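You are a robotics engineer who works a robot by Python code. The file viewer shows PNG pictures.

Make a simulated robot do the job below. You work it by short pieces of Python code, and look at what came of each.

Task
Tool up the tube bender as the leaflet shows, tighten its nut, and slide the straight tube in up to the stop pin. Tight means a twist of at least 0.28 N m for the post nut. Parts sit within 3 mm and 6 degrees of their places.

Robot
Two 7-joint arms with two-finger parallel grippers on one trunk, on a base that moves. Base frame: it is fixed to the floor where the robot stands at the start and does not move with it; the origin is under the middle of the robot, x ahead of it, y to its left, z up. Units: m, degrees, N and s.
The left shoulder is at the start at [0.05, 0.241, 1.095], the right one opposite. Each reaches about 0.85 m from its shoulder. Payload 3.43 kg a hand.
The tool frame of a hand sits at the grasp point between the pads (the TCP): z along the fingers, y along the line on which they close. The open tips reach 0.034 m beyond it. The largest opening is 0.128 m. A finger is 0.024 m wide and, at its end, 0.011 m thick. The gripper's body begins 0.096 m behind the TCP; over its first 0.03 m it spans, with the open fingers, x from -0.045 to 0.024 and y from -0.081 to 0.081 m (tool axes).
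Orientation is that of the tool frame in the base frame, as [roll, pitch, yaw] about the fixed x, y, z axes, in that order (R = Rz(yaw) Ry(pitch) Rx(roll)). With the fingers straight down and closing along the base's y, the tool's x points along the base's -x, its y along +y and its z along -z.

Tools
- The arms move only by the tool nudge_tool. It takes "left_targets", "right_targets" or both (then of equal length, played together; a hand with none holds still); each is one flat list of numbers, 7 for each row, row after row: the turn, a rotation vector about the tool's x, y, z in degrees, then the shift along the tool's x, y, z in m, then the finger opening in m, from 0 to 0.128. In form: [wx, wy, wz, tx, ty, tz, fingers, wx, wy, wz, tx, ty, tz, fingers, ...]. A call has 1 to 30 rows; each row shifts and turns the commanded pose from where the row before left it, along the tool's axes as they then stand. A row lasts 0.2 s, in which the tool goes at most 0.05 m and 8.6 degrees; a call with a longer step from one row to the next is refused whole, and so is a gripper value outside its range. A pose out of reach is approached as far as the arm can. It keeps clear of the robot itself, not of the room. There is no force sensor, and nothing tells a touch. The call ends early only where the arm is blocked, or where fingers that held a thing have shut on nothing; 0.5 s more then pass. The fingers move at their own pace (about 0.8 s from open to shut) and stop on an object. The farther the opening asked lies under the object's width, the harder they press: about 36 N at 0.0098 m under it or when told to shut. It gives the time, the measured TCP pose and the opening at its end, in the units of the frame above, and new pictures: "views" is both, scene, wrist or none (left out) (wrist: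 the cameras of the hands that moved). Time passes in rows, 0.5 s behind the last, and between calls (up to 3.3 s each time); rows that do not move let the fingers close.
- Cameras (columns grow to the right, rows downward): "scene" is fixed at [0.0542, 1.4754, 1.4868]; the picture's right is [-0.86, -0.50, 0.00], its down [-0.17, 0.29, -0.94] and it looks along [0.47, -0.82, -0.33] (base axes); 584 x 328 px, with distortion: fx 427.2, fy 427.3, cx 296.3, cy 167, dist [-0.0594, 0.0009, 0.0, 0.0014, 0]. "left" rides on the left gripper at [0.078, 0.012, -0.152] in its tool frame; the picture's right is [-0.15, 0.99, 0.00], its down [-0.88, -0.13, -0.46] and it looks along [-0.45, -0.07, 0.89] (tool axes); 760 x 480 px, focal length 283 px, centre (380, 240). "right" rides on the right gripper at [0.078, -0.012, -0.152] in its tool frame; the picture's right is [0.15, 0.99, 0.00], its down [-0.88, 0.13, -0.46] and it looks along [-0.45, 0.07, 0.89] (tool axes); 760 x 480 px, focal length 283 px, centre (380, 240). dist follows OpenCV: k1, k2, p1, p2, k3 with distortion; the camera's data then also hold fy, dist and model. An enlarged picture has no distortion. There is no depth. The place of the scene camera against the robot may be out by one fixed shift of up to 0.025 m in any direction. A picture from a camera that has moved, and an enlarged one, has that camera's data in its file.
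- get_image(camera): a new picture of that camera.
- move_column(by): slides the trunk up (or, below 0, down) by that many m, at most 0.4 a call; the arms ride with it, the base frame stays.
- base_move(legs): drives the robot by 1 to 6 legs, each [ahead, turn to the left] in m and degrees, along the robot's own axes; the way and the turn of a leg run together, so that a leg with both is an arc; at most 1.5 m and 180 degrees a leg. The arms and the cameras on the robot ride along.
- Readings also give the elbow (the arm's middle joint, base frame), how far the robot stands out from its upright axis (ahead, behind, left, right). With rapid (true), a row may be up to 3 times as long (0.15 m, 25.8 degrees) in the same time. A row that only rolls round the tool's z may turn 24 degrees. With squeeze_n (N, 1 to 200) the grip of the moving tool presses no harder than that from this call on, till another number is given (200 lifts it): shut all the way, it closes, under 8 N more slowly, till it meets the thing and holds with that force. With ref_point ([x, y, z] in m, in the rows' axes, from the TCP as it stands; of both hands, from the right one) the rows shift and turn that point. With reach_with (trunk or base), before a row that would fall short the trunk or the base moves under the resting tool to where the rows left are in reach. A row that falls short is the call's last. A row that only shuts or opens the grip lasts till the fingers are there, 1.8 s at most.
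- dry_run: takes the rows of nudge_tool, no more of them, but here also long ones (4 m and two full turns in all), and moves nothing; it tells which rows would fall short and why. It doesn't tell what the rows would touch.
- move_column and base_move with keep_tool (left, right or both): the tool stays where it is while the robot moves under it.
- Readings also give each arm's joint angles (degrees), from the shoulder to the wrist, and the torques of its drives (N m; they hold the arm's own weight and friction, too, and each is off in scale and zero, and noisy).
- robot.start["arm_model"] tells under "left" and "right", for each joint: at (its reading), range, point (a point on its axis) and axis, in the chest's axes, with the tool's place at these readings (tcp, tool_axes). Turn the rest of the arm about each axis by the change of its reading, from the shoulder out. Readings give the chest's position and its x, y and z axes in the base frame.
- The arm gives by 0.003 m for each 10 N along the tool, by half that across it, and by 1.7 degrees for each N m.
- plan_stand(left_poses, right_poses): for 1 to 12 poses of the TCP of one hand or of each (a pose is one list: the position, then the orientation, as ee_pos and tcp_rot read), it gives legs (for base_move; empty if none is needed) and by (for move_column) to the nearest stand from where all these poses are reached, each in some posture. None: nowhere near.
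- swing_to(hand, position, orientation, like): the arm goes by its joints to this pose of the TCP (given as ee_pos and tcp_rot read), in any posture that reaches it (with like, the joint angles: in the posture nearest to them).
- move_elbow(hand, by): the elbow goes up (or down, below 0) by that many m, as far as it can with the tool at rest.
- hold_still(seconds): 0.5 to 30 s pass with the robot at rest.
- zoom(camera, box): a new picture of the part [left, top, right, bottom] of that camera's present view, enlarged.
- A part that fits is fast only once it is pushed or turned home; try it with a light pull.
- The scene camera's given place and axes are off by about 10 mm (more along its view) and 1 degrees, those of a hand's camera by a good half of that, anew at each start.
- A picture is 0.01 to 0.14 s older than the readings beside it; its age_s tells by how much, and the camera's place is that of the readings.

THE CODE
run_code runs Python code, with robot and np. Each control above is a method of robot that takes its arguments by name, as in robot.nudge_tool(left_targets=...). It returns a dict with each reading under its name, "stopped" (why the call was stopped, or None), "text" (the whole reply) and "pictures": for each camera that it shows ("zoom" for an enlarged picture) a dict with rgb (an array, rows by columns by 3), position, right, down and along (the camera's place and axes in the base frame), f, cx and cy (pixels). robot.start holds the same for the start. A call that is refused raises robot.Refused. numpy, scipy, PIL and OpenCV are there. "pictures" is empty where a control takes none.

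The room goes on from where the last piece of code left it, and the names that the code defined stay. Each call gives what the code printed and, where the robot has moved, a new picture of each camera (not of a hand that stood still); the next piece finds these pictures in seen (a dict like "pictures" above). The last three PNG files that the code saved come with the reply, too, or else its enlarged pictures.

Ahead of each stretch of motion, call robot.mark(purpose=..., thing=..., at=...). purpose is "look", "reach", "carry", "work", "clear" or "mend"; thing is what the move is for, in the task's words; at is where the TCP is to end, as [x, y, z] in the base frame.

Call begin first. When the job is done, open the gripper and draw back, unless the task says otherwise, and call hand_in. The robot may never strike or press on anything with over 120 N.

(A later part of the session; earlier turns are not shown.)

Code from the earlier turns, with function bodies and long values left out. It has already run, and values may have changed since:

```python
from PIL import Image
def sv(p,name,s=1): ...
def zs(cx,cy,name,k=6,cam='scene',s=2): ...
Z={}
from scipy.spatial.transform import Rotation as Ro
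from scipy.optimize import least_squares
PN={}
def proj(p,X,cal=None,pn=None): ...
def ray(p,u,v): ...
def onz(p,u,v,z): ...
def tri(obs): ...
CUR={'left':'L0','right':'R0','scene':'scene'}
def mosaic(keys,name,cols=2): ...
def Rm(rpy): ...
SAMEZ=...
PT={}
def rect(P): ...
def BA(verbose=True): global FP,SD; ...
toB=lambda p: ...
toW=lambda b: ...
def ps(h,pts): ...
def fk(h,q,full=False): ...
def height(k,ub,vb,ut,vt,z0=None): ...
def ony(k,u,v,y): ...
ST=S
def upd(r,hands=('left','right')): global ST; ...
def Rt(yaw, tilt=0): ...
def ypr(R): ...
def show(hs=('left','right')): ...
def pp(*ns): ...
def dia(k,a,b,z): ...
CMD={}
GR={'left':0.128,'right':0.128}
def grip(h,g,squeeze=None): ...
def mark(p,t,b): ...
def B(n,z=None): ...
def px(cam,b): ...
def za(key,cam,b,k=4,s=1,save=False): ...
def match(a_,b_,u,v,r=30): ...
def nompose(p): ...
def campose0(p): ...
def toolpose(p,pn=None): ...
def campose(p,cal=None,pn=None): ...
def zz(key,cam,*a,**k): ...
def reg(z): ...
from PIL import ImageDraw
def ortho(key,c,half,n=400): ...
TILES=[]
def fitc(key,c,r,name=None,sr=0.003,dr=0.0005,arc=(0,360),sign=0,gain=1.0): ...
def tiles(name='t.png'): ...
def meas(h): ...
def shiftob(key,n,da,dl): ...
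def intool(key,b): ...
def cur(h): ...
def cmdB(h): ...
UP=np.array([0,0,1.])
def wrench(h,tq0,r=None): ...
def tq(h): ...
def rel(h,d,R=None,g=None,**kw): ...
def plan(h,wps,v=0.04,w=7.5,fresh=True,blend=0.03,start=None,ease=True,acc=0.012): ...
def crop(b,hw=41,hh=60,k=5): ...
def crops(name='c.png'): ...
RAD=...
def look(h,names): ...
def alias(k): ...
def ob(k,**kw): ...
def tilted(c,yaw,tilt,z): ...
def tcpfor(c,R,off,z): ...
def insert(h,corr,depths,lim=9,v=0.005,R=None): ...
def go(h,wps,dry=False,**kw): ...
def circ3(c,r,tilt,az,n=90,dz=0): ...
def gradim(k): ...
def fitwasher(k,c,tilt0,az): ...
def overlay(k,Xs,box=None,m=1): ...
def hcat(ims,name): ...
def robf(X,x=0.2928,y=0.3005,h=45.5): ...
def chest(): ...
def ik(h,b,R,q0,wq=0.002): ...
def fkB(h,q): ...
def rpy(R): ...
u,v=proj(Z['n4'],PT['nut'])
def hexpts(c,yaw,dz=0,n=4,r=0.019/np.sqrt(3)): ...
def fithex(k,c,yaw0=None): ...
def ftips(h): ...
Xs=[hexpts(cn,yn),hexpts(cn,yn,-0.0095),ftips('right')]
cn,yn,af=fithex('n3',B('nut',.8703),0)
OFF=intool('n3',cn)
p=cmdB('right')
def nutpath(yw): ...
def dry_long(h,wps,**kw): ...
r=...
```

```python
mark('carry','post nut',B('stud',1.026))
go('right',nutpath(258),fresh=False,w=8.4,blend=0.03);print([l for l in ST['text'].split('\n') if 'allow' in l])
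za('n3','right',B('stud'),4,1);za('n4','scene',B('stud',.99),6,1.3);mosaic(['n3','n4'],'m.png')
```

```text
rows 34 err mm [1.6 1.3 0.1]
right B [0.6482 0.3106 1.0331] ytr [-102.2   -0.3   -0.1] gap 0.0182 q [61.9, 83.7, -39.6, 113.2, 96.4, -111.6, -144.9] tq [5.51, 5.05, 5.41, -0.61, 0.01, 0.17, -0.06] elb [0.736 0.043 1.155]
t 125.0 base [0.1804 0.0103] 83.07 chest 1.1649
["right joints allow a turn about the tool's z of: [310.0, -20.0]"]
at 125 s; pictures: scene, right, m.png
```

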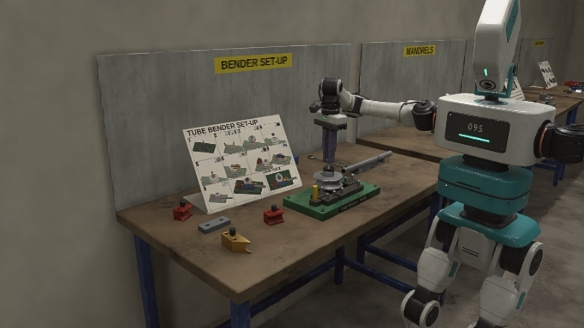

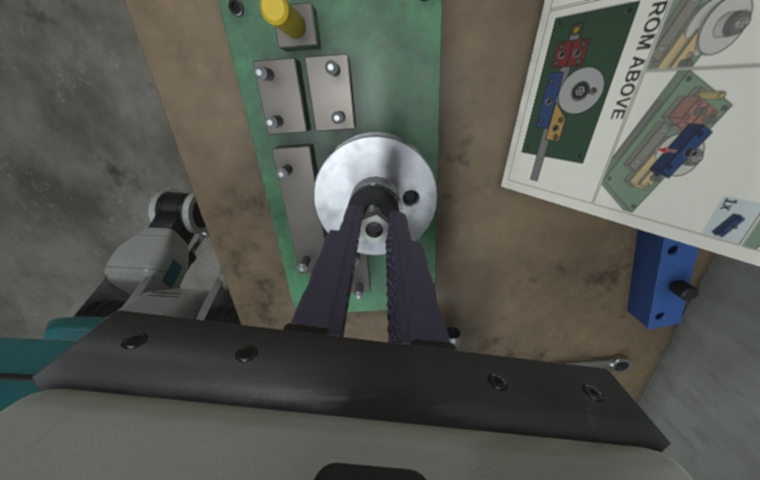

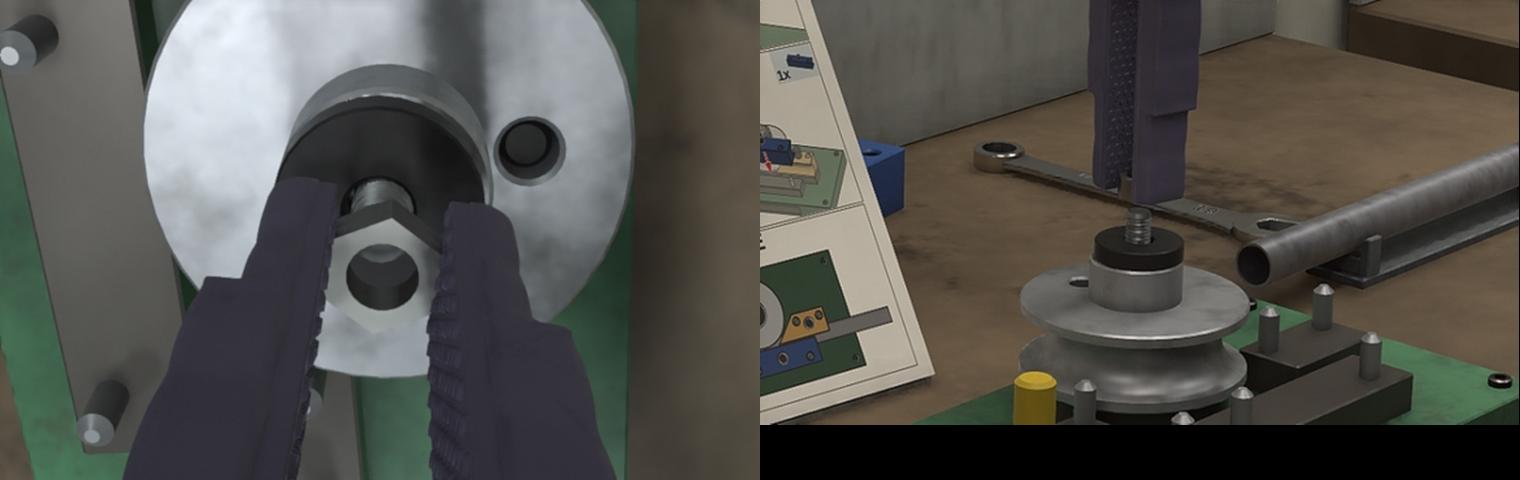

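```python
look('right',['bR','bL','wR','fL','kL','kR','blh']);PT['blk']=toW([0.998,0.1675,0.920]);RAD['blk']=RAD['wk'];za('n6','right',B('blk'),6);fitc('n6',B('blk'),.0075,'blk',sr=.005,dr=.0002);tiles();SAMEZ[-1].append('blk')
BA();pp('stud','blk','blh');t,R=meas('right');print(cur('right'),ypr(R));c=toB(t+R@OFF)
za('n3','right',c,6);za('n4','scene',B('stud',.99),6,1);cn,yn,af=fithex('n3',c,258);print(cn,yn,af,intool('n3',cn));u,v=proj(Z['n4'],PT['stud'])
Xs=[hexpts(cn,yn),np.vstack([hexpts(cn,yn,-0.0095),circ3(cn,.0062,0,0,20,-.0095)]),ftips('right'),np.vstack([circ3(B('stud'),.005,0,0,20),circ3(B('stud',.9765),.006,0,0,20)])]
hcat([overlay('n3',Xs,[180,30,580,390],1.6),overlay('n4',Xs,[u-45,v-45,u+45,v+36],7)],'m.png')
```

```text
R58_bR bR [0.5639 0.2346 0.9321] d [0.13 0.28] r 2.05
R58_bL bL [0.5637 0.3346 0.9321] d [0.   0.33] r 2.05
R58_wR wR [0.62   0.1958 0.9322] d [0.28 0.4 ] r 2.05
R58_fL fL [0.5634 0.4136 0.9321] d [-0.2   0.33] r 2.05
R58_kL kL [0.6194 0.4138 0.9321] d [-0.13  0.48] r 2.07
R58_kR kR [0.6195 0.3778 0.9321] d [-0.08  0.4 ] r 2.07
R58_blh blh [1.0008 0.1177 0.8982] d [0.28 0.6 ] r 6.96
n6 blk [0.9985 0.1682 0.92  ] d [0.46 0.67] r 7.46
cost 58.1 n 324 FP [-0.0002  0.001   0.0003]
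scene [ 0.58 -0.4  -0.88] [-4.1 13.8 -5.1] sd [0.03 0.03 0.04] [0.9 1.  0.9]
left [-0.33  0.53 -0.1 ] [-1.7 -5.   0.9] sd [0.05 0.04 0.03] [0.2 0.4 0.4]
right [ 0.79 -0.14 -0.5 ] [ 4.6 -1.3  1.1] sd [0.06 0.04 0.04] [0.2 0.4 0.4]
[('g2@R2', 'r1k', array([1.2, 4.7])), ('fl1', 'fing', array([ 1.6, -4.9]))]
stud [0.6466 0.3094 0.9909] [0.2 0.3 0.5]
blk [0.9983 0.1677 0.9201] [0.7 0.8 0.5]
blh [1.0006 0.1171 0.8982] [0.4 0.5 0.5]
[0.6476 0.3095 1.0336] [-102.2835   -0.2293   -0.1147]
[0.6475 0.309  1.0079] 258.0 19.32 [-0.0006  0.      0.0257]
at 125 s; pictures: t.png, m.png
```

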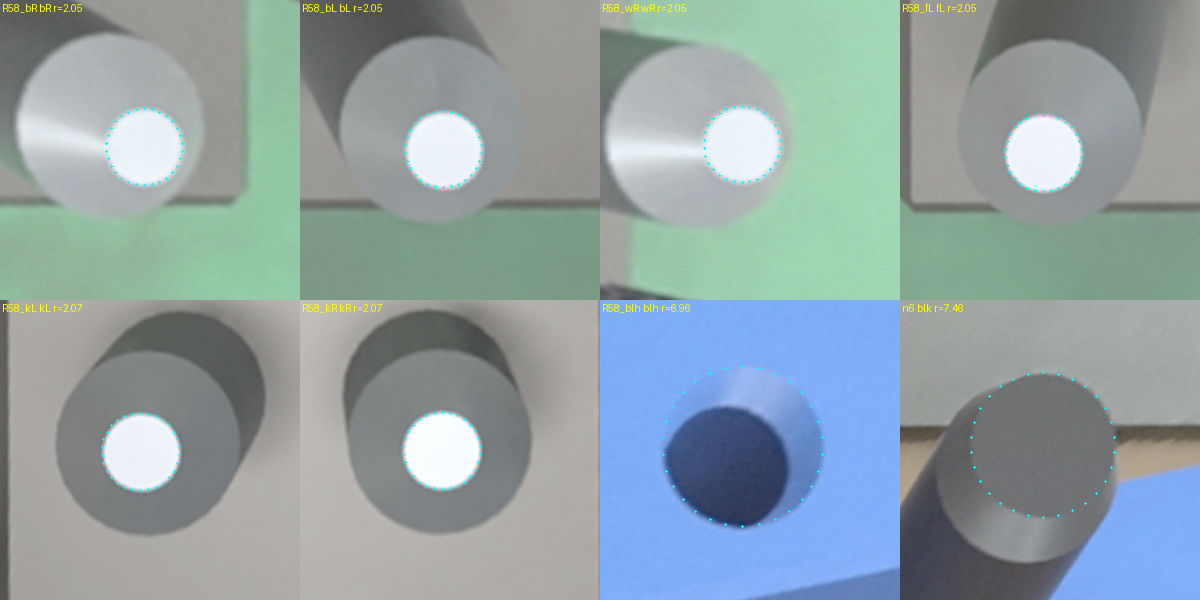

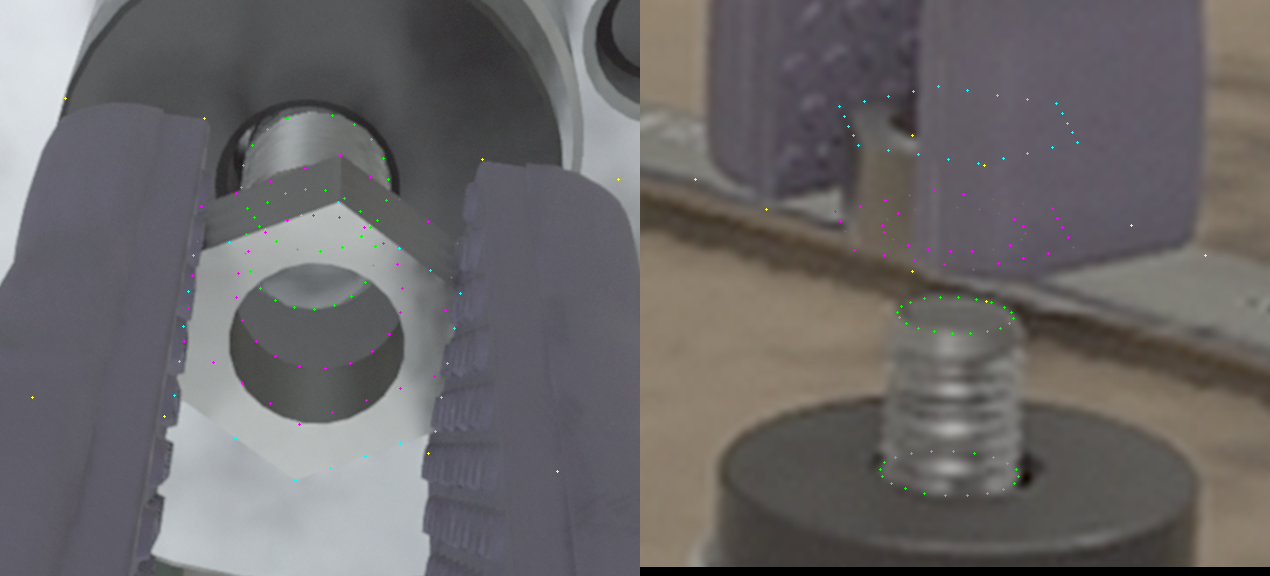

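```python
t0=tq('right');p=cmdB('right')+[-0.0009,0.0003,0]
go('right',[(p-UP*0.003,None,None),(p-UP*0.011,None,None)],fresh=False,v=0.003,blend=0.001)
def nutview(tag=''):
    z=za('n4','scene',B('stud',.99),6,1);u,v=proj(z,PT['stud']);im=overlay('n4',[np.array([toW(B('stud',zz_)) for zz_ in (.9765,.981,.986,.991,.996,1.001)])],[u-36,v-32,u+36,v+43],5)
    za('n3','right',B('stud',.99),6);im2=overlay('n3',[circ3(B('stud'),.005,0,0,12)],[190,40,570,415],1)
    ImageDraw.Draw(im).text((2,2),tag,fill=(255,255,0));NV.extend([im,im2])
NV=[]
def nvsave():
    W=1480;M=Image.new('RGB',(W,375*((len(NV)+3)//4)))
    for i,im in enumerate(NV): M.paste(im,([0,360,740,1100][i%4],375*(i//4)))
    M.save('nv.png');NV.clear()
print(wrench('right',t0));nutview();nvsave()
```

```text
rows 4 err mm [1.2 2.1 1.4]
right B [0.6469 0.3118 1.0234] ytr [-102.3   -0.2   -0.1] gap 0.0182 q [60.5, 84.2, -40.4, 113.6, 95.7, -109.5, -145.2] tq [5.54, 5.89, 5.81, -0.61, -0.22, 0.32, -0.1] elb [0.735 0.044 1.155]
t 126.1 base [0.1803 0.0103] 83.07 chest 1.1649
[0.8 0.9 0.7]
at 126 s; pictures: scene, right, nv.png
```

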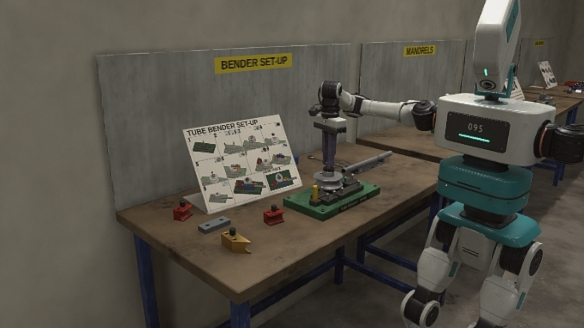

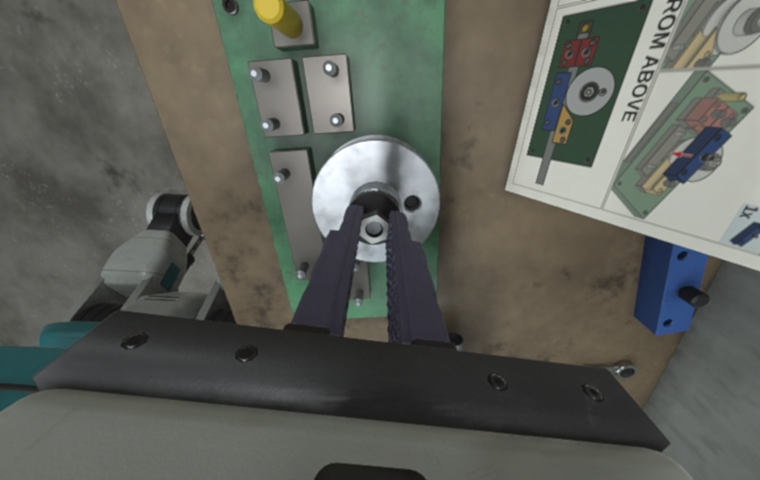

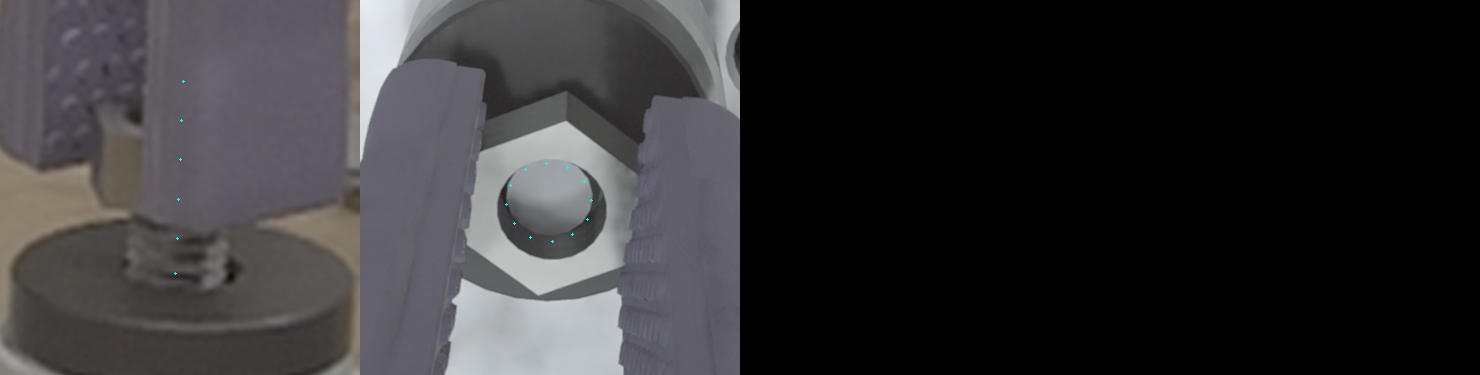

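```python
mark('work','post nut',B('stud',1.012))
rel('right',[0,-0.0002,-0.003],v=0.003)
def loc(h,names):
    # quick location of the hand from known dowel tips
    ok=[]
    for n in names:
        u,v=px(h,B(n))
        if 20<u<740 and 15<v<300 and (v<195 or abs(u-375)>45+(v-200)*0.35): ok.append(n)
    import io,contextlib
    ob_=[]
    with contextlib.redirect_stdout(io.StringIO()):
        for n in ok:
            za('lc',h,B(n),6);c=fitc('lc',B(n),RAD[n][0],sign=RAD[n][1],dr=.0002);ob_.append((Z['lc'],PT[n],proj(Z['lc'],toW(c))))
    TILES.clear()
    f=lambda x:np.concatenate([(proj(p,X,None,x)-uv)/1.5 for p,X,uv in ob_]+[x/np.array([.001]*3+[.0006]*3)])
    s=least_squares(f,np.zeros(6),x_scale=1e-3,loss='cauchy',f_scale=2);PN[CUR[h]]=s.x
    print('loc',dict(zip(ok,np.abs(s.fun[:-6]).reshape(-1,2).max(1).round(1).tolist())),cur(h),ypr(meas(h)[1]).round(2))
DW=['bR','bL','wR','wL','fR','fL','kR','kL']
print(wrench('right',t0));loc('right',DW);nutview();nvsave()
```

```text
rows 2 err mm [0.8 2.2 0.4]
right B [0.6464 0.3117 1.0194] ytr [-102.3   -0.2   -0.1] gap 0.0182 q [60.1, 84.5, -40.6, 113.9, 95.6, -108.9, -145.1] tq [5.2, 5.99, 5.8, -0.7, -0.31, 0.35, -0.07] elb [0.738 0.041 1.155]
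t 126.7 base [0.1804 0.0103] 83.07 chest 1.1649
[1.1 1.1 0.2]
loc {'bR': 0.2, 'bL': 0.1, 'fR': 0.1, 'fL': 0.3, 'kR': 0.1, 'kL': 0.3} [0.6468 0.3104 1.0196] [-102.41   -0.11   -0.06]
at 127 s; pictures: scene, nv.png
```

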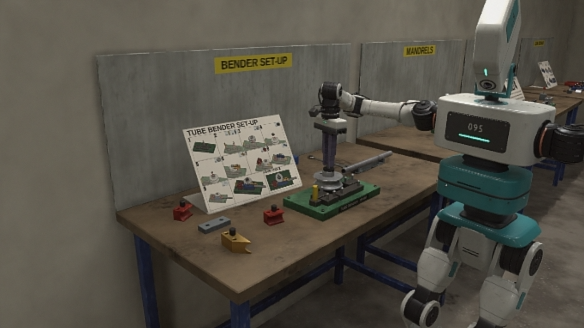

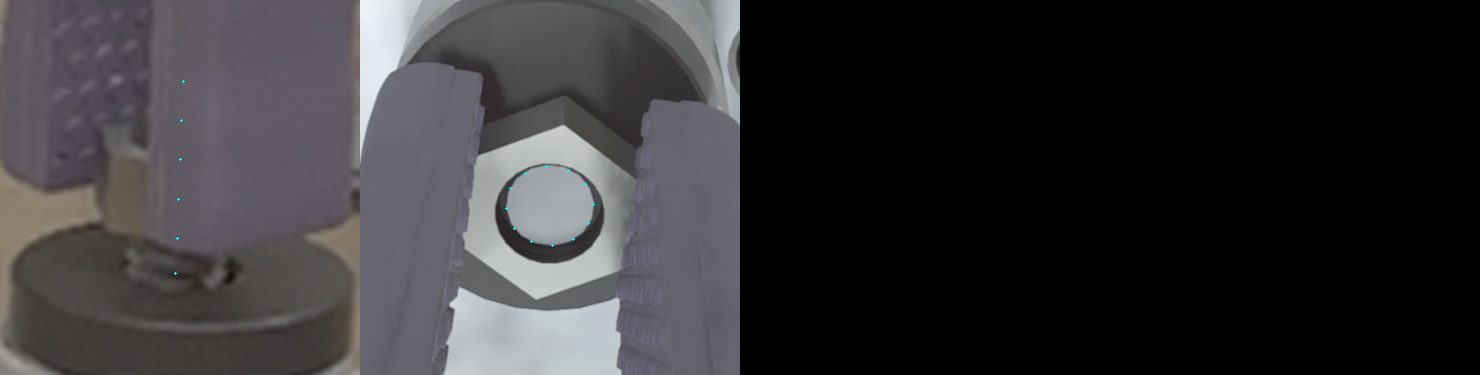

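```python
rel('right',[0,-0.0003,-0.005],v=0.003,quiet=True);F=wrench('right',t0);print(cur('right'),cmdB('right'),F)
if F[2]>-3.5:
    rel('right',[0,0,-0.003],v=0.003,quiet=True);F=wrench('right',t0);print(cur('right'),cmdB('right'),F)
loc('right',DW);show(['right']);nutview();nvsave()
```

```text
[0.6465 0.3116 1.0194] [0.6457 0.3092 1.014 ] [ 0.4  0.5 -8.2]
loc {'bR': 0.3, 'bL': 0.3, 'fR': 0.2, 'fL': 0.3, 'kR': 0.1, 'kL': 0.1} [0.6466 0.3104 1.0198] [-102.48   -0.22    0.03]
right B [0.6465 0.3116 1.0194] ytr [-102.5   -0.2    0. ] gap 0.0182 q [59.9, 84.7, -40.6, 114.0, 95.6, -108.6, -145.2] tq [2.85, 4.76, 3.23, -0.23, -0.13, 0.24, -0.09] elb [0.738 0.04  1.157]
t 127.3 base [0.1804 0.0103] 83.07 chest 1.1647
at 127 s; pictures: scene, nv.png
```

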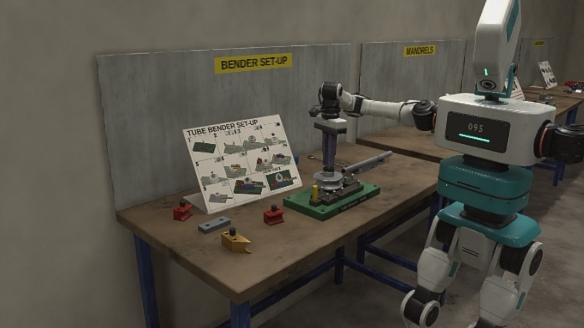

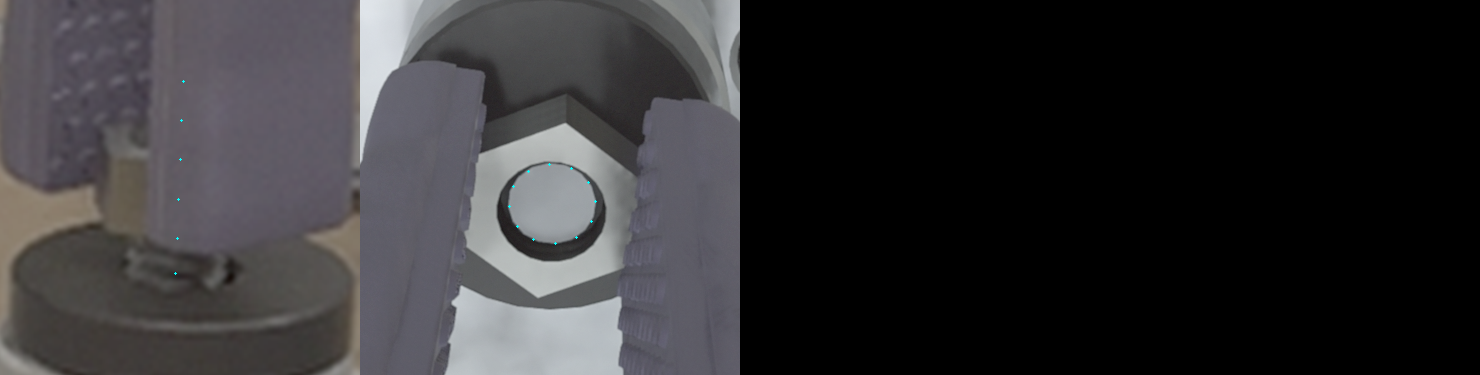

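```python
def spin_rows(h,deg,d=(0,0,0),step=23.5,g=None):
    # roll about the tool's z; the small shift d (bench frame) rides in the first, short row
    g=GR[h] if g is None else g;p,R=CMD[h];s_=np.sign(deg);e=min(8,abs(deg)/2,step);rest=abs(deg)-2*e;n=int(np.ceil(rest/step))
    a=[e]+([rest/n]*n if n else [])+[e]
    rows=[[0,0,s_*x,0,0,0,g] for x in a];rows[0][3:6]=list(R.T@toW(d))
    CMD[h]=(p+toW(d),R@Ro.from_euler('z',deg,degrees=True).as_matrix());GR[h]=g
    return rows
def play(h,rows):
    r=robot.nudge_tool(**{h+'_targets':[float(x) for r in rows for x in r]});upd(r);last=r['text'].split('\n')[-1]
    if not last.startswith('chest axes'): print(last)
    return r
play('right',spin_rows('right',300,(0,-0.0004,0.0005),step=18));show(['right']);print(wrench('right',t0));loc('right',DW);nutview('1');nvsave()
```

```text
right B [0.6461 0.31   1.0167] ytr [-42.2  -0.1   0.5] gap 0.0182 q [56.4, 84.8, -37.5, 114.6, 95.2, -108.1, 154.7] tq [3.55, 6.09, 4.21, -1.3, -0.55, -0.22, -0.02] elb [0.735 0.039 1.156]
t 131.3 base [0.1804 0.0103] 83.07 chest 1.166
[ 3.1 -0.6 -4.7]
loc {'bR': 0.6, 'bL': 0.2, 'wR': 0.1, 'wL': 0.3, 'fR': 0.2, 'fL': 0.4, 'kR': 0.4, 'kL': 0.3} [0.6458 0.3098 1.0181] [-41.99  -0.15   0.44]
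at 131 s; pictures: scene, right, nv.png
```

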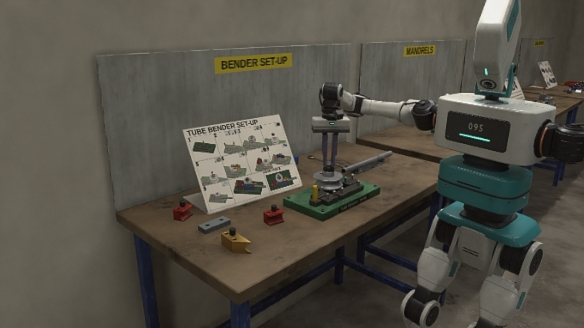

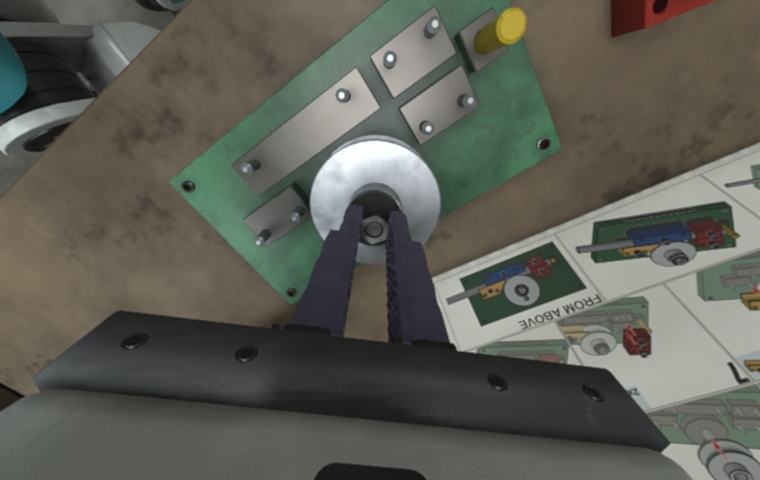

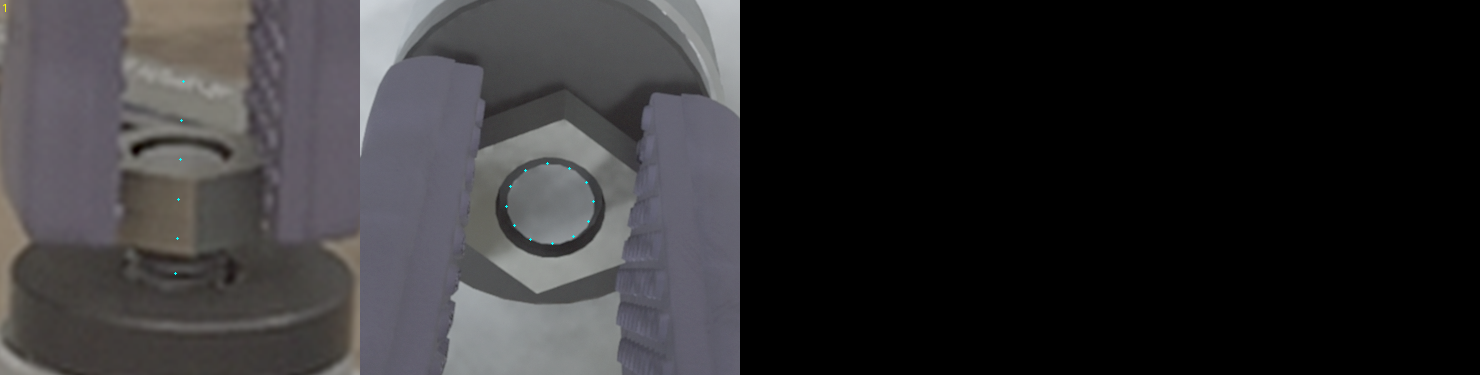

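```python
def shift_row(h,d,g):
    p,R=CMD[h];CMD[h]=(p+toW(d),R);GR[h]=g;return [[0,0,0,*(R.T@toW(d)),g]]
def grow(h,g): GR[h]=g;return [[0,0,0,0,0,0,g]]
play('right',shift_row('right',(0,0,0.0036),0)+grow('right',0.031)+spin_rows('right',-300));show(['right']);loc('right',DW);nutview('back')
print(fithex('n3',B('stud',.9924),258),cmdB('right'));nvsave()
```

```text
right B [0.6488 0.3109 1.0185] ytr [-102.2   -0.2    0.1] gap 0.0311 q [53.0, 84.0, -33.6, 114.2, 94.7, -109.2, -145.4] tq [5.83, 6.62, 5.79, -0.85, 0.09, 0.01, -0.08] elb [0.736 0.043 1.153]
t 135.2 base [0.1804 0.0103] 83.07 chest 1.166
loc {'bR': 3.9, 'bL': 0.9, 'fR': 0.4, 'fL': 0.5, 'kR': 0.4, 'kL': 0.4} [0.647  0.3106 1.0187] [-102.19   -0.2     0.05]
(array([0.6465, 0.31  , 0.9924]), np.float64(257.7), np.float64(19.19)) [0.6457 0.3088 1.0181]
at 135 s; pictures: scene, right, nv.png
```

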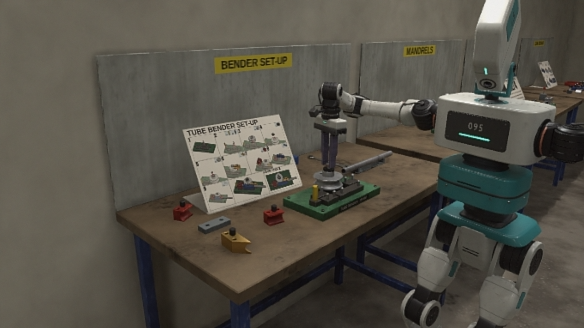

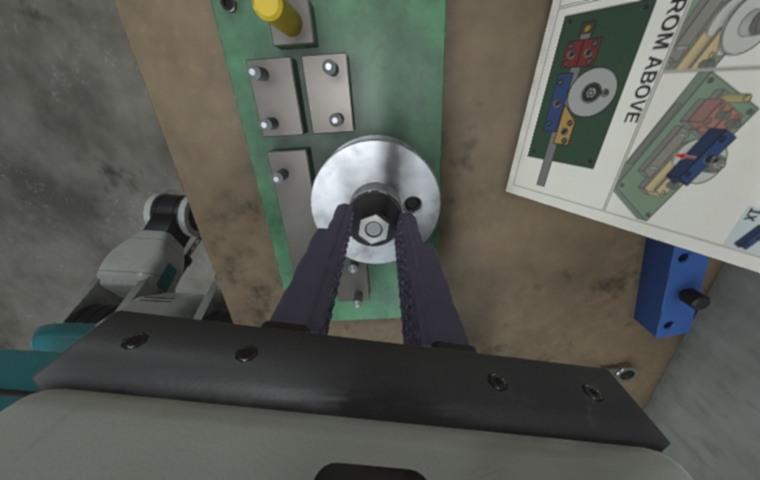

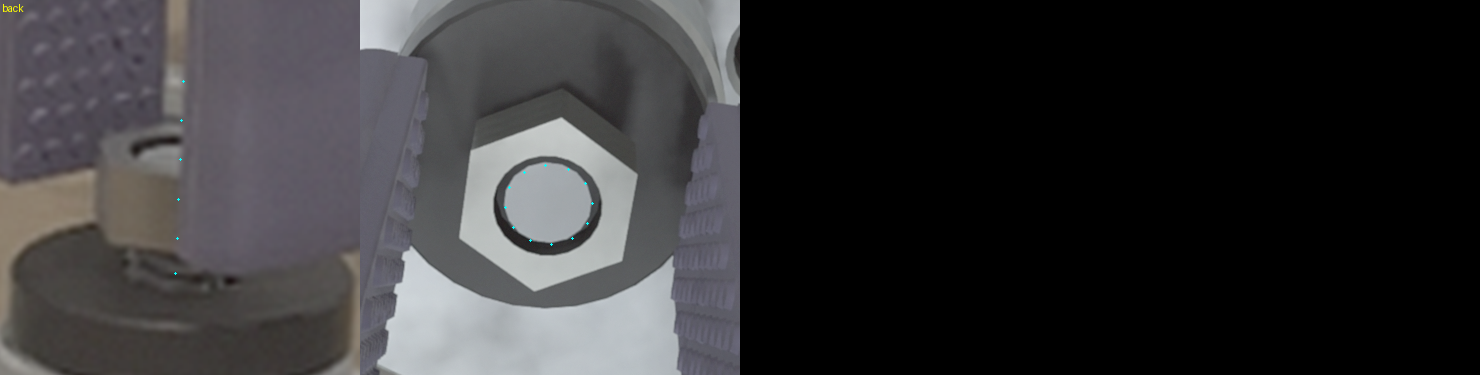

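```python
def rep(tag):
    print(tag,'z',cur('right')[2].round(4),'gap',ST['right_finger_gap'],'j7',ST['right_joint angles'][6],'tq7',ST['right_joint torques'][6],'F',wrench('right',t0),'yaw',ypr(meas('right')[1])[0].round(2),'cmd',ypr(CMD['right'][1])[0].round(2))
play('right',shift_row('right',(-0.0003,-0.0006,0),0.026)+grow('right',0)+spin_rows('right',300,(0,0,-0.00146),step=20));rep('2');nutview('2')
if ST['right_finger_gap']<0.0188 and abs(ST['right_joint torques'][6])<0.15:
    play('right',grow('right',0.031)+spin_rows('right',-300)+grow('right',0));rep('grip')
    play('right',spin_rows('right',300,(0,0,-0.00146),step=20));rep('3');loc('right',DW);nutview('3')
nvsave();show(['right'])
```

```text
2 z 1.0184 gap 0.0183 j7 154.8 tq7 -0.01 F [ 1.7 -3.1  1.9] yaw -42.23 cmd -42.0
grip z 1.0185 gap 0.0183 j7 -145.8 tq7 -0.02 F [ 2.7 -1.1  1.7] yaw -101.93 cmd -102.0
3 z 1.0165 gap 0.0183 j7 154.3 tq7 -0.03 F [ 3.4 -1.   1. ] yaw -41.83 cmd -42.0
loc {'bR': 0.4, 'bL': 0.2, 'wR': 0.1, 'wL': 0.1, 'fR': 0.2, 'fL': 0.3, 'kR': 0.1, 'kL': 0.1} [0.6463 0.3098 1.0163] [-41.82  -0.21  -0.03]
right B [0.6452 0.3099 1.0165] ytr [-41.8  -0.2  -0.1] gap 0.0183 q [52.8, 84.4, -34.1, 114.4, 95.0, -108.3, 154.3] tq [5.15, 7.47, 5.69, -1.58, -0.56, -0.31, -0.03] elb [0.737 0.041 1.157]
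t 148.1 base [0.1804 0.0103] 83.07 chest 1.1666
at 148 s; pictures: scene, right, nv.png
```

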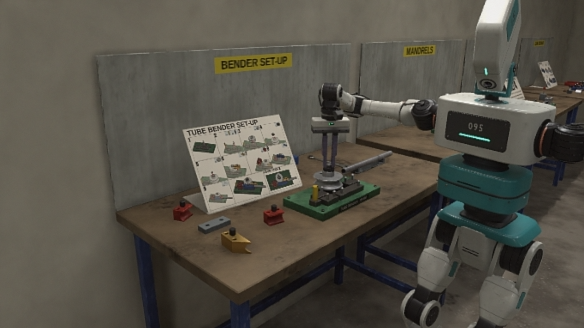

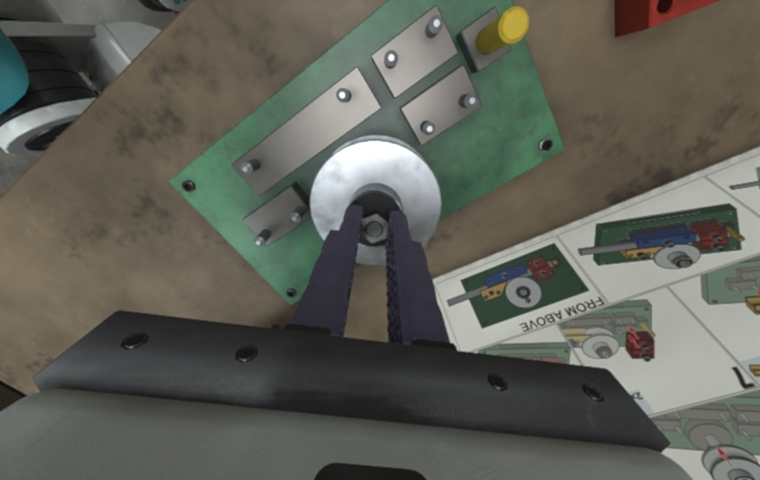

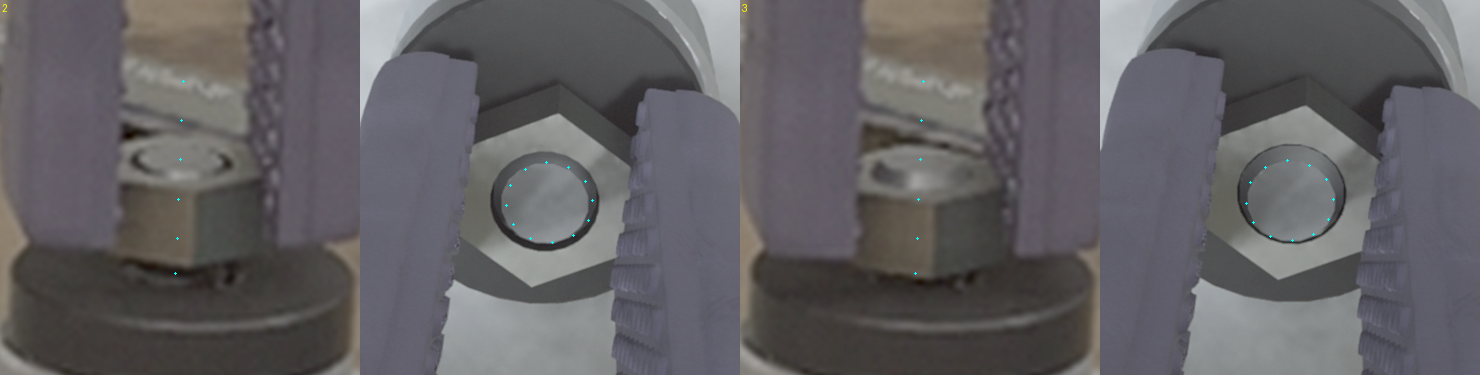

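```python
play('right',grow('right',0.031)+spin_rows('right',-300,(0,0,-0.0004))+grow('right',0));rep('grip')
play('right',spin_rows('right',300,(0,0,-0.00146),step=20));rep('4');loc('right',DW);nutview('4')
Z['w1']=Z['n4'];za('w2','right',B('stud',.98),4)
for z in (0.976,0.977,0.978):
    fitc('w1',B('stud',z),0.0202,dr=.0002,arc=(40,230));fitc('w2',B('stud',z),0.0202,dr=.0002)
TILES.clear();u,v=proj(Z['w1'],PT['stud'])
cn,yn,af=fithex('n3',B('stud',.988),-42);print(cn,yn,af)
hcat([overlay('w1',[hexpts(B('stud',.988),yn,0,1),hexpts(B('stud',.988),yn,-.0095,1),circ3(B('stud',.977),.0202,0,0,30)],[u-40,v-15,u+40,v+50],12)],'m.png');nvsave()
```

```text
grip z 1.0159 gap 0.0183 j7 -146.1 tq7 -0.04 F [ 1.7 -0.8  1.8] yaw -101.63 cmd -102.0
4 z 1.0139 gap 0.0183 j7 154.4 tq7 -0.02 F [1.9 1.8 3.3] yaw -42.03 cmd -42.0
loc {'bR': 0.4, 'bL': 0.1, 'wR': 0.4, 'wL': 0.4, 'fR': 0.2, 'fL': 0.1, 'kR': 0.3, 'kL': 0.3} [0.6462 0.3098 1.0143] [-41.86  -0.03  -0.01]
w1 None [0.6484 0.3063 0.976 ] d [ 1.82 -3.15] r 20.47
w2 None [0.6433 0.3107 0.976 ] d [-3.3   1.33] r 20.2
w1 None [0.6466 0.3085 0.977 ] d [ 0.   -0.87] r 20.47
w2 None [0.6433 0.3108 0.977 ] d [-3.3  1.4] r 20.33
w1 None [0.6448 0.3108 0.978 ] d [-1.8  1.4] r 20.47
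w2 None [0.6447 0.3084 0.978 ] d [-1.95 -0.97] r 20.47
[0.6464 0.3094 0.988 ] -42.2 19.2
at 157 s; pictures: scene, m.png, nv.png
```

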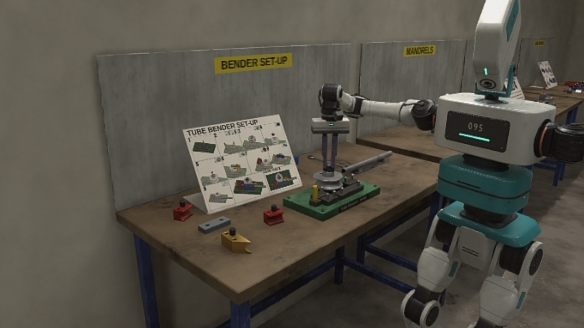

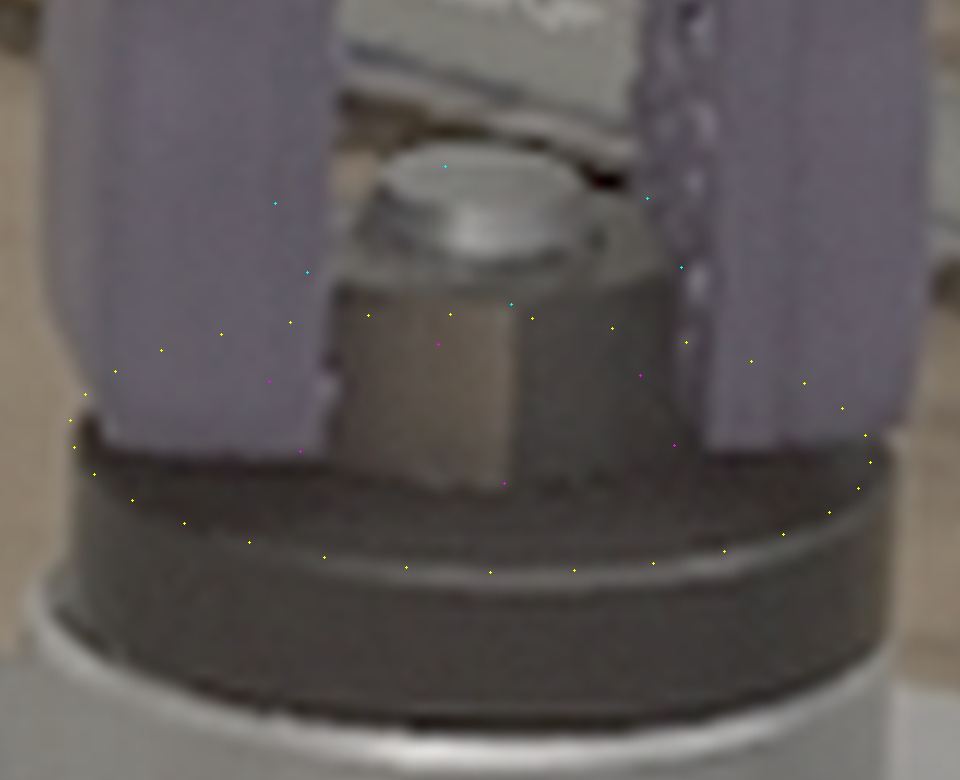

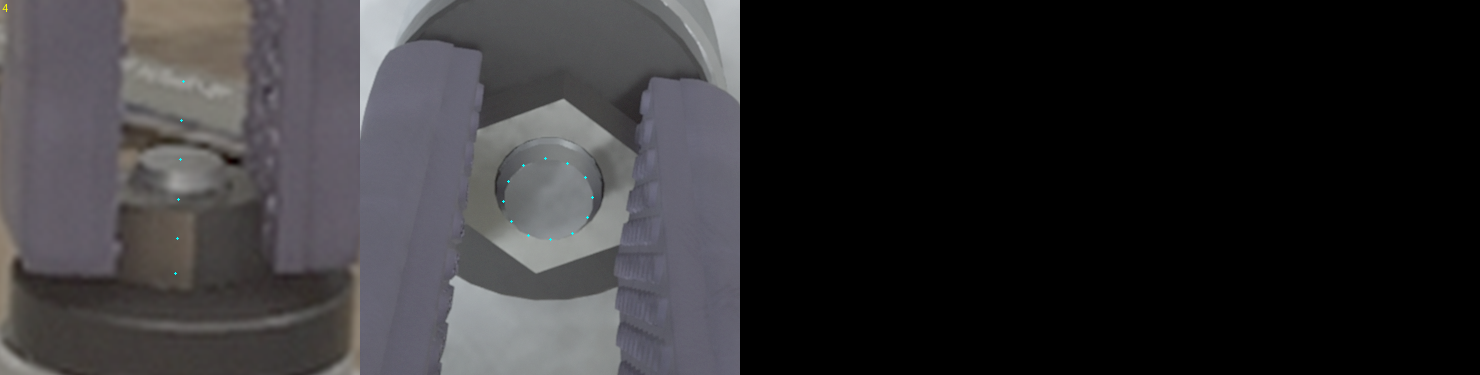

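```python
play('right',grow('right',0.031)+spin_rows('right',-300,(0,0,-0.0003))+grow('right',0));rep('grip')
def loaded(): return ST['right_finger_gap']>0.0187 or abs(ST['right_joint torques'][6]+0.03)>0.13
play('right',spin_rows('right',180,(0,0,-0.001),step=20));rep('5');tot=180
while not loaded() and tot<300:
    play('right',spin_rows('right',20));tot+=20;rep(tot)
nutview('5');nvsave()
```

```text
grip z 1.0137 gap 0.0183 j7 -145.8 tq7 0.0 F [ 0.6 -0.5  1.6] yaw -101.83 cmd -102.0
5 z 1.0138 gap 0.0183 j7 34.4 tq7 -0.03 F [-0.1  0.1  1.2] yaw 78.07 cmd 78.0
200 z 1.0137 gap 0.0183 j7 54.4 tq7 -0.02 F [ 0.8 -1.   1.5] yaw 58.17 cmd 58.0
220 z 1.0136 gap 0.0183 j7 74.4 tq7 -0.13 F [ 0.2 -0.2  4.3] yaw 38.17 cmd 38.0
240 z 1.0136 gap 0.0183 j7 94.1 tq7 0.19 F [ 1.1 -0.2  4. ] yaw 18.57 cmd 18.0
at 167 s; pictures: scene, right, nv.png
```

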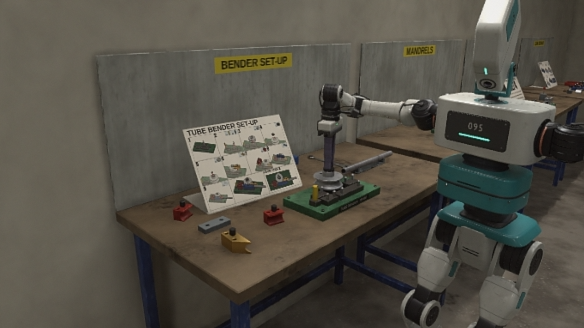

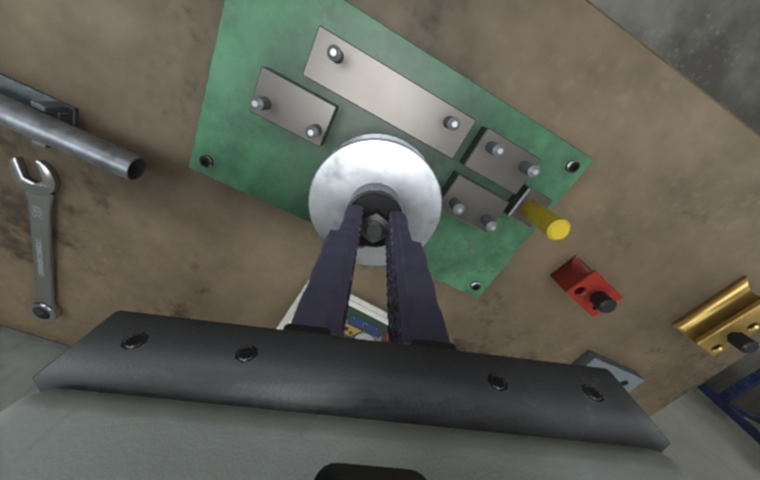

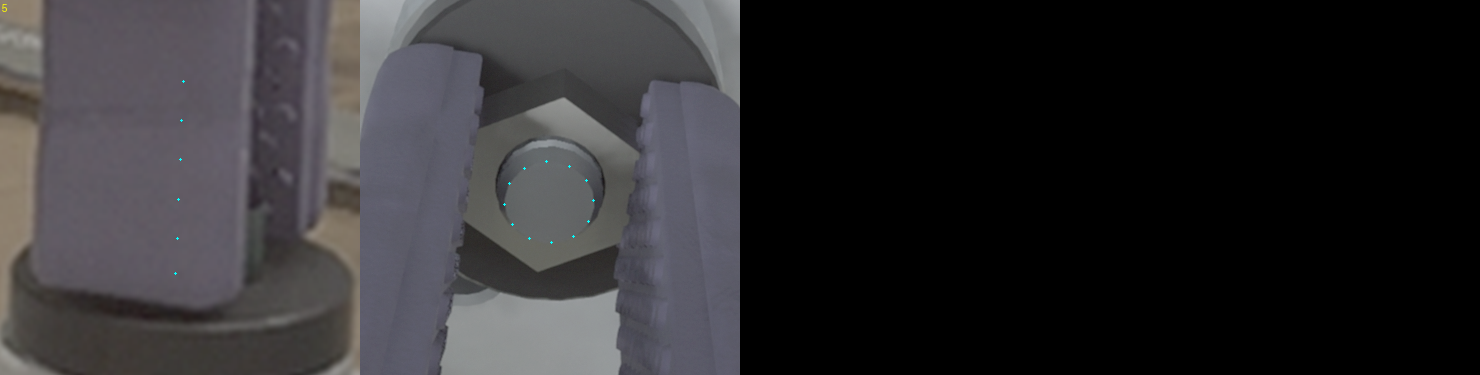

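```python
def nutang():
    za('n3','right',B('stud',.99),6);print('  nut',fithex('n3',B('stud',.9867),ypr(CMD['right'][1])[0])[1])
nutang()
while tot<296:
    play('right',spin_rows('right',8));tot+=8;rep(tot);nutang()
    if ST['right_joint torques'][6]>0.45 or ST['right_finger_gap']>0.0197: break
nutview('tight');nvsave()
```

```text
nut 19.1
248 z 1.0136 gap 0.0184 j7 101.4 tq7 0.31 F [0.4 0.2 4.8] yaw 10.87 cmd 10.0
  nut 12.2
256 z 1.0136 gap 0.0181 j7 109.4 tq7 0.45 F [0.9 0.4 5.5] yaw 2.97 cmd 2.0
  nut 5.7
264 z 1.0137 gap 0.0194 j7 117.5 tq7 0.34 F [0.7 3.5 5.1] yaw -5.03 cmd -6.0
  nut 5.1
272 z 1.0139 gap 0.0203 j7 125.5 tq7 0.27 F [0.3 2.5 4.5] yaw -12.93 cmd -14.0
  nut 4.6
at 170 s; pictures: scene, right, nv.png
```

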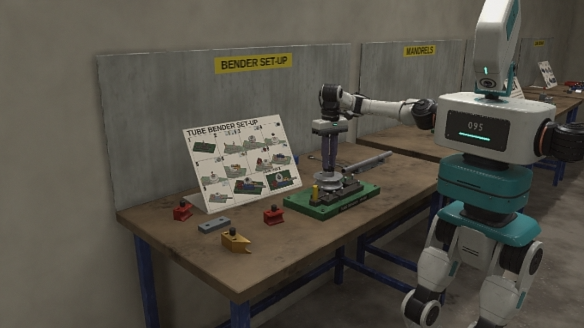

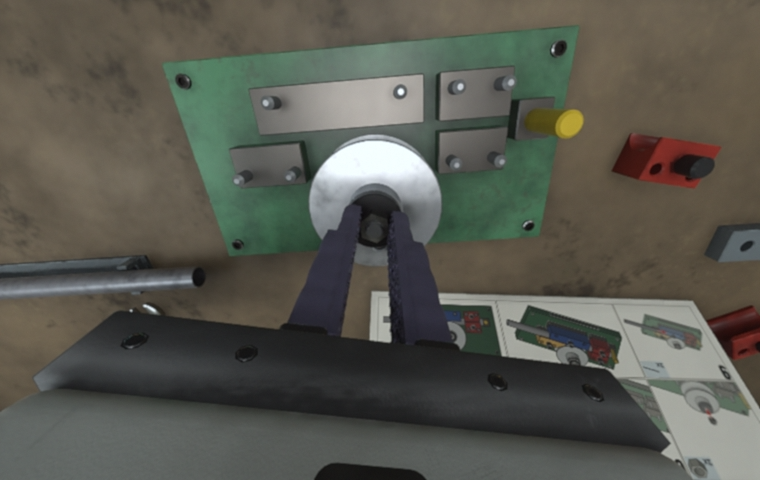

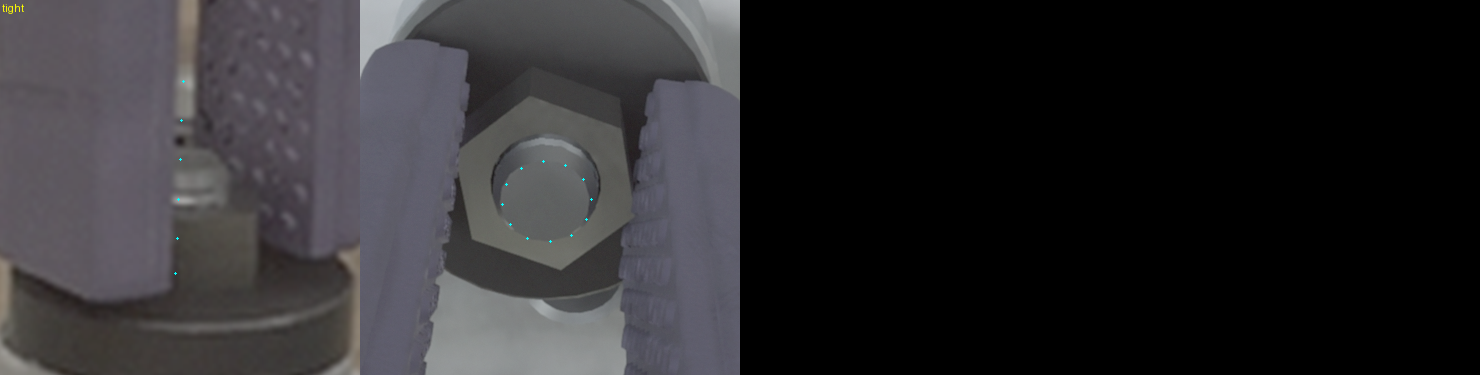

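```python
mark('clear','post nut',B('stud',1.05));grip('right',0.036);nutang()
mark('reach','blue pressure die',B('blk',0.935))
p=cmdB('right');go('right',[(p+UP*0.04,None,None),([0.78,0.135,1.02],Rt(3),None),([0.985,0.14,0.985],Rt(10),None),(B('blk',0.972),Rt(11.7),None),(B('blk',0.962),None,None,0.01)],fresh=False,blend=0.02)
d=np.array([np.cos(np.radians(101.7)),np.sin(np.radians(101.7)),0]);PT['blh2']=toW(B('blh')+0.1*d);SAMEZ[-2].append('blh2')
look('right',['blk','blh','blh2']);tiles();BA(False);pp('blk','blh','blh2');print(cur('right'))
```

```text
gap 0.0363 [0.6469 0.3096 1.0134]
  nut 4.7
rows 17 err mm [ 1.8  1.8 -1.5]
right B [1.0001 0.1695 0.9605] ytr [11.6  0.1  0. ] gap 0.0363 q [59.0, 87.6, -45.9, 37.7, 78.8, -96.9, 20.7] tq [3.89, 8.78, 3.91, 0.79, -0.02, -0.06, -0.08] elb [0.739 0.027 1.165]
t 175.3 base [0.1804 0.0103] 83.07 chest 1.1672
R79_blk blk [0.9975 0.1672 0.9201] d [-0.8  -0.47] r 7.46
R79_blh blh [0.9998 0.1169 0.8982] d [-0.8 -0.2] r 7.01
R79_blh2 blh2 [0.9796 0.2144 0.8982] d [-0.8  -0.67] r 7.01
blk [0.998  0.1675 0.92  ] [0.4 0.4 0.5]
blh [1.0004 0.1171 0.8982] [0.3 0.4 0.5]
blh2 [0.98   0.2146 0.8982] [0.5 0.5 0.5]
[1.0003 0.1697 0.9605]
at 175 s; pictures: scene, right, t.png
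```

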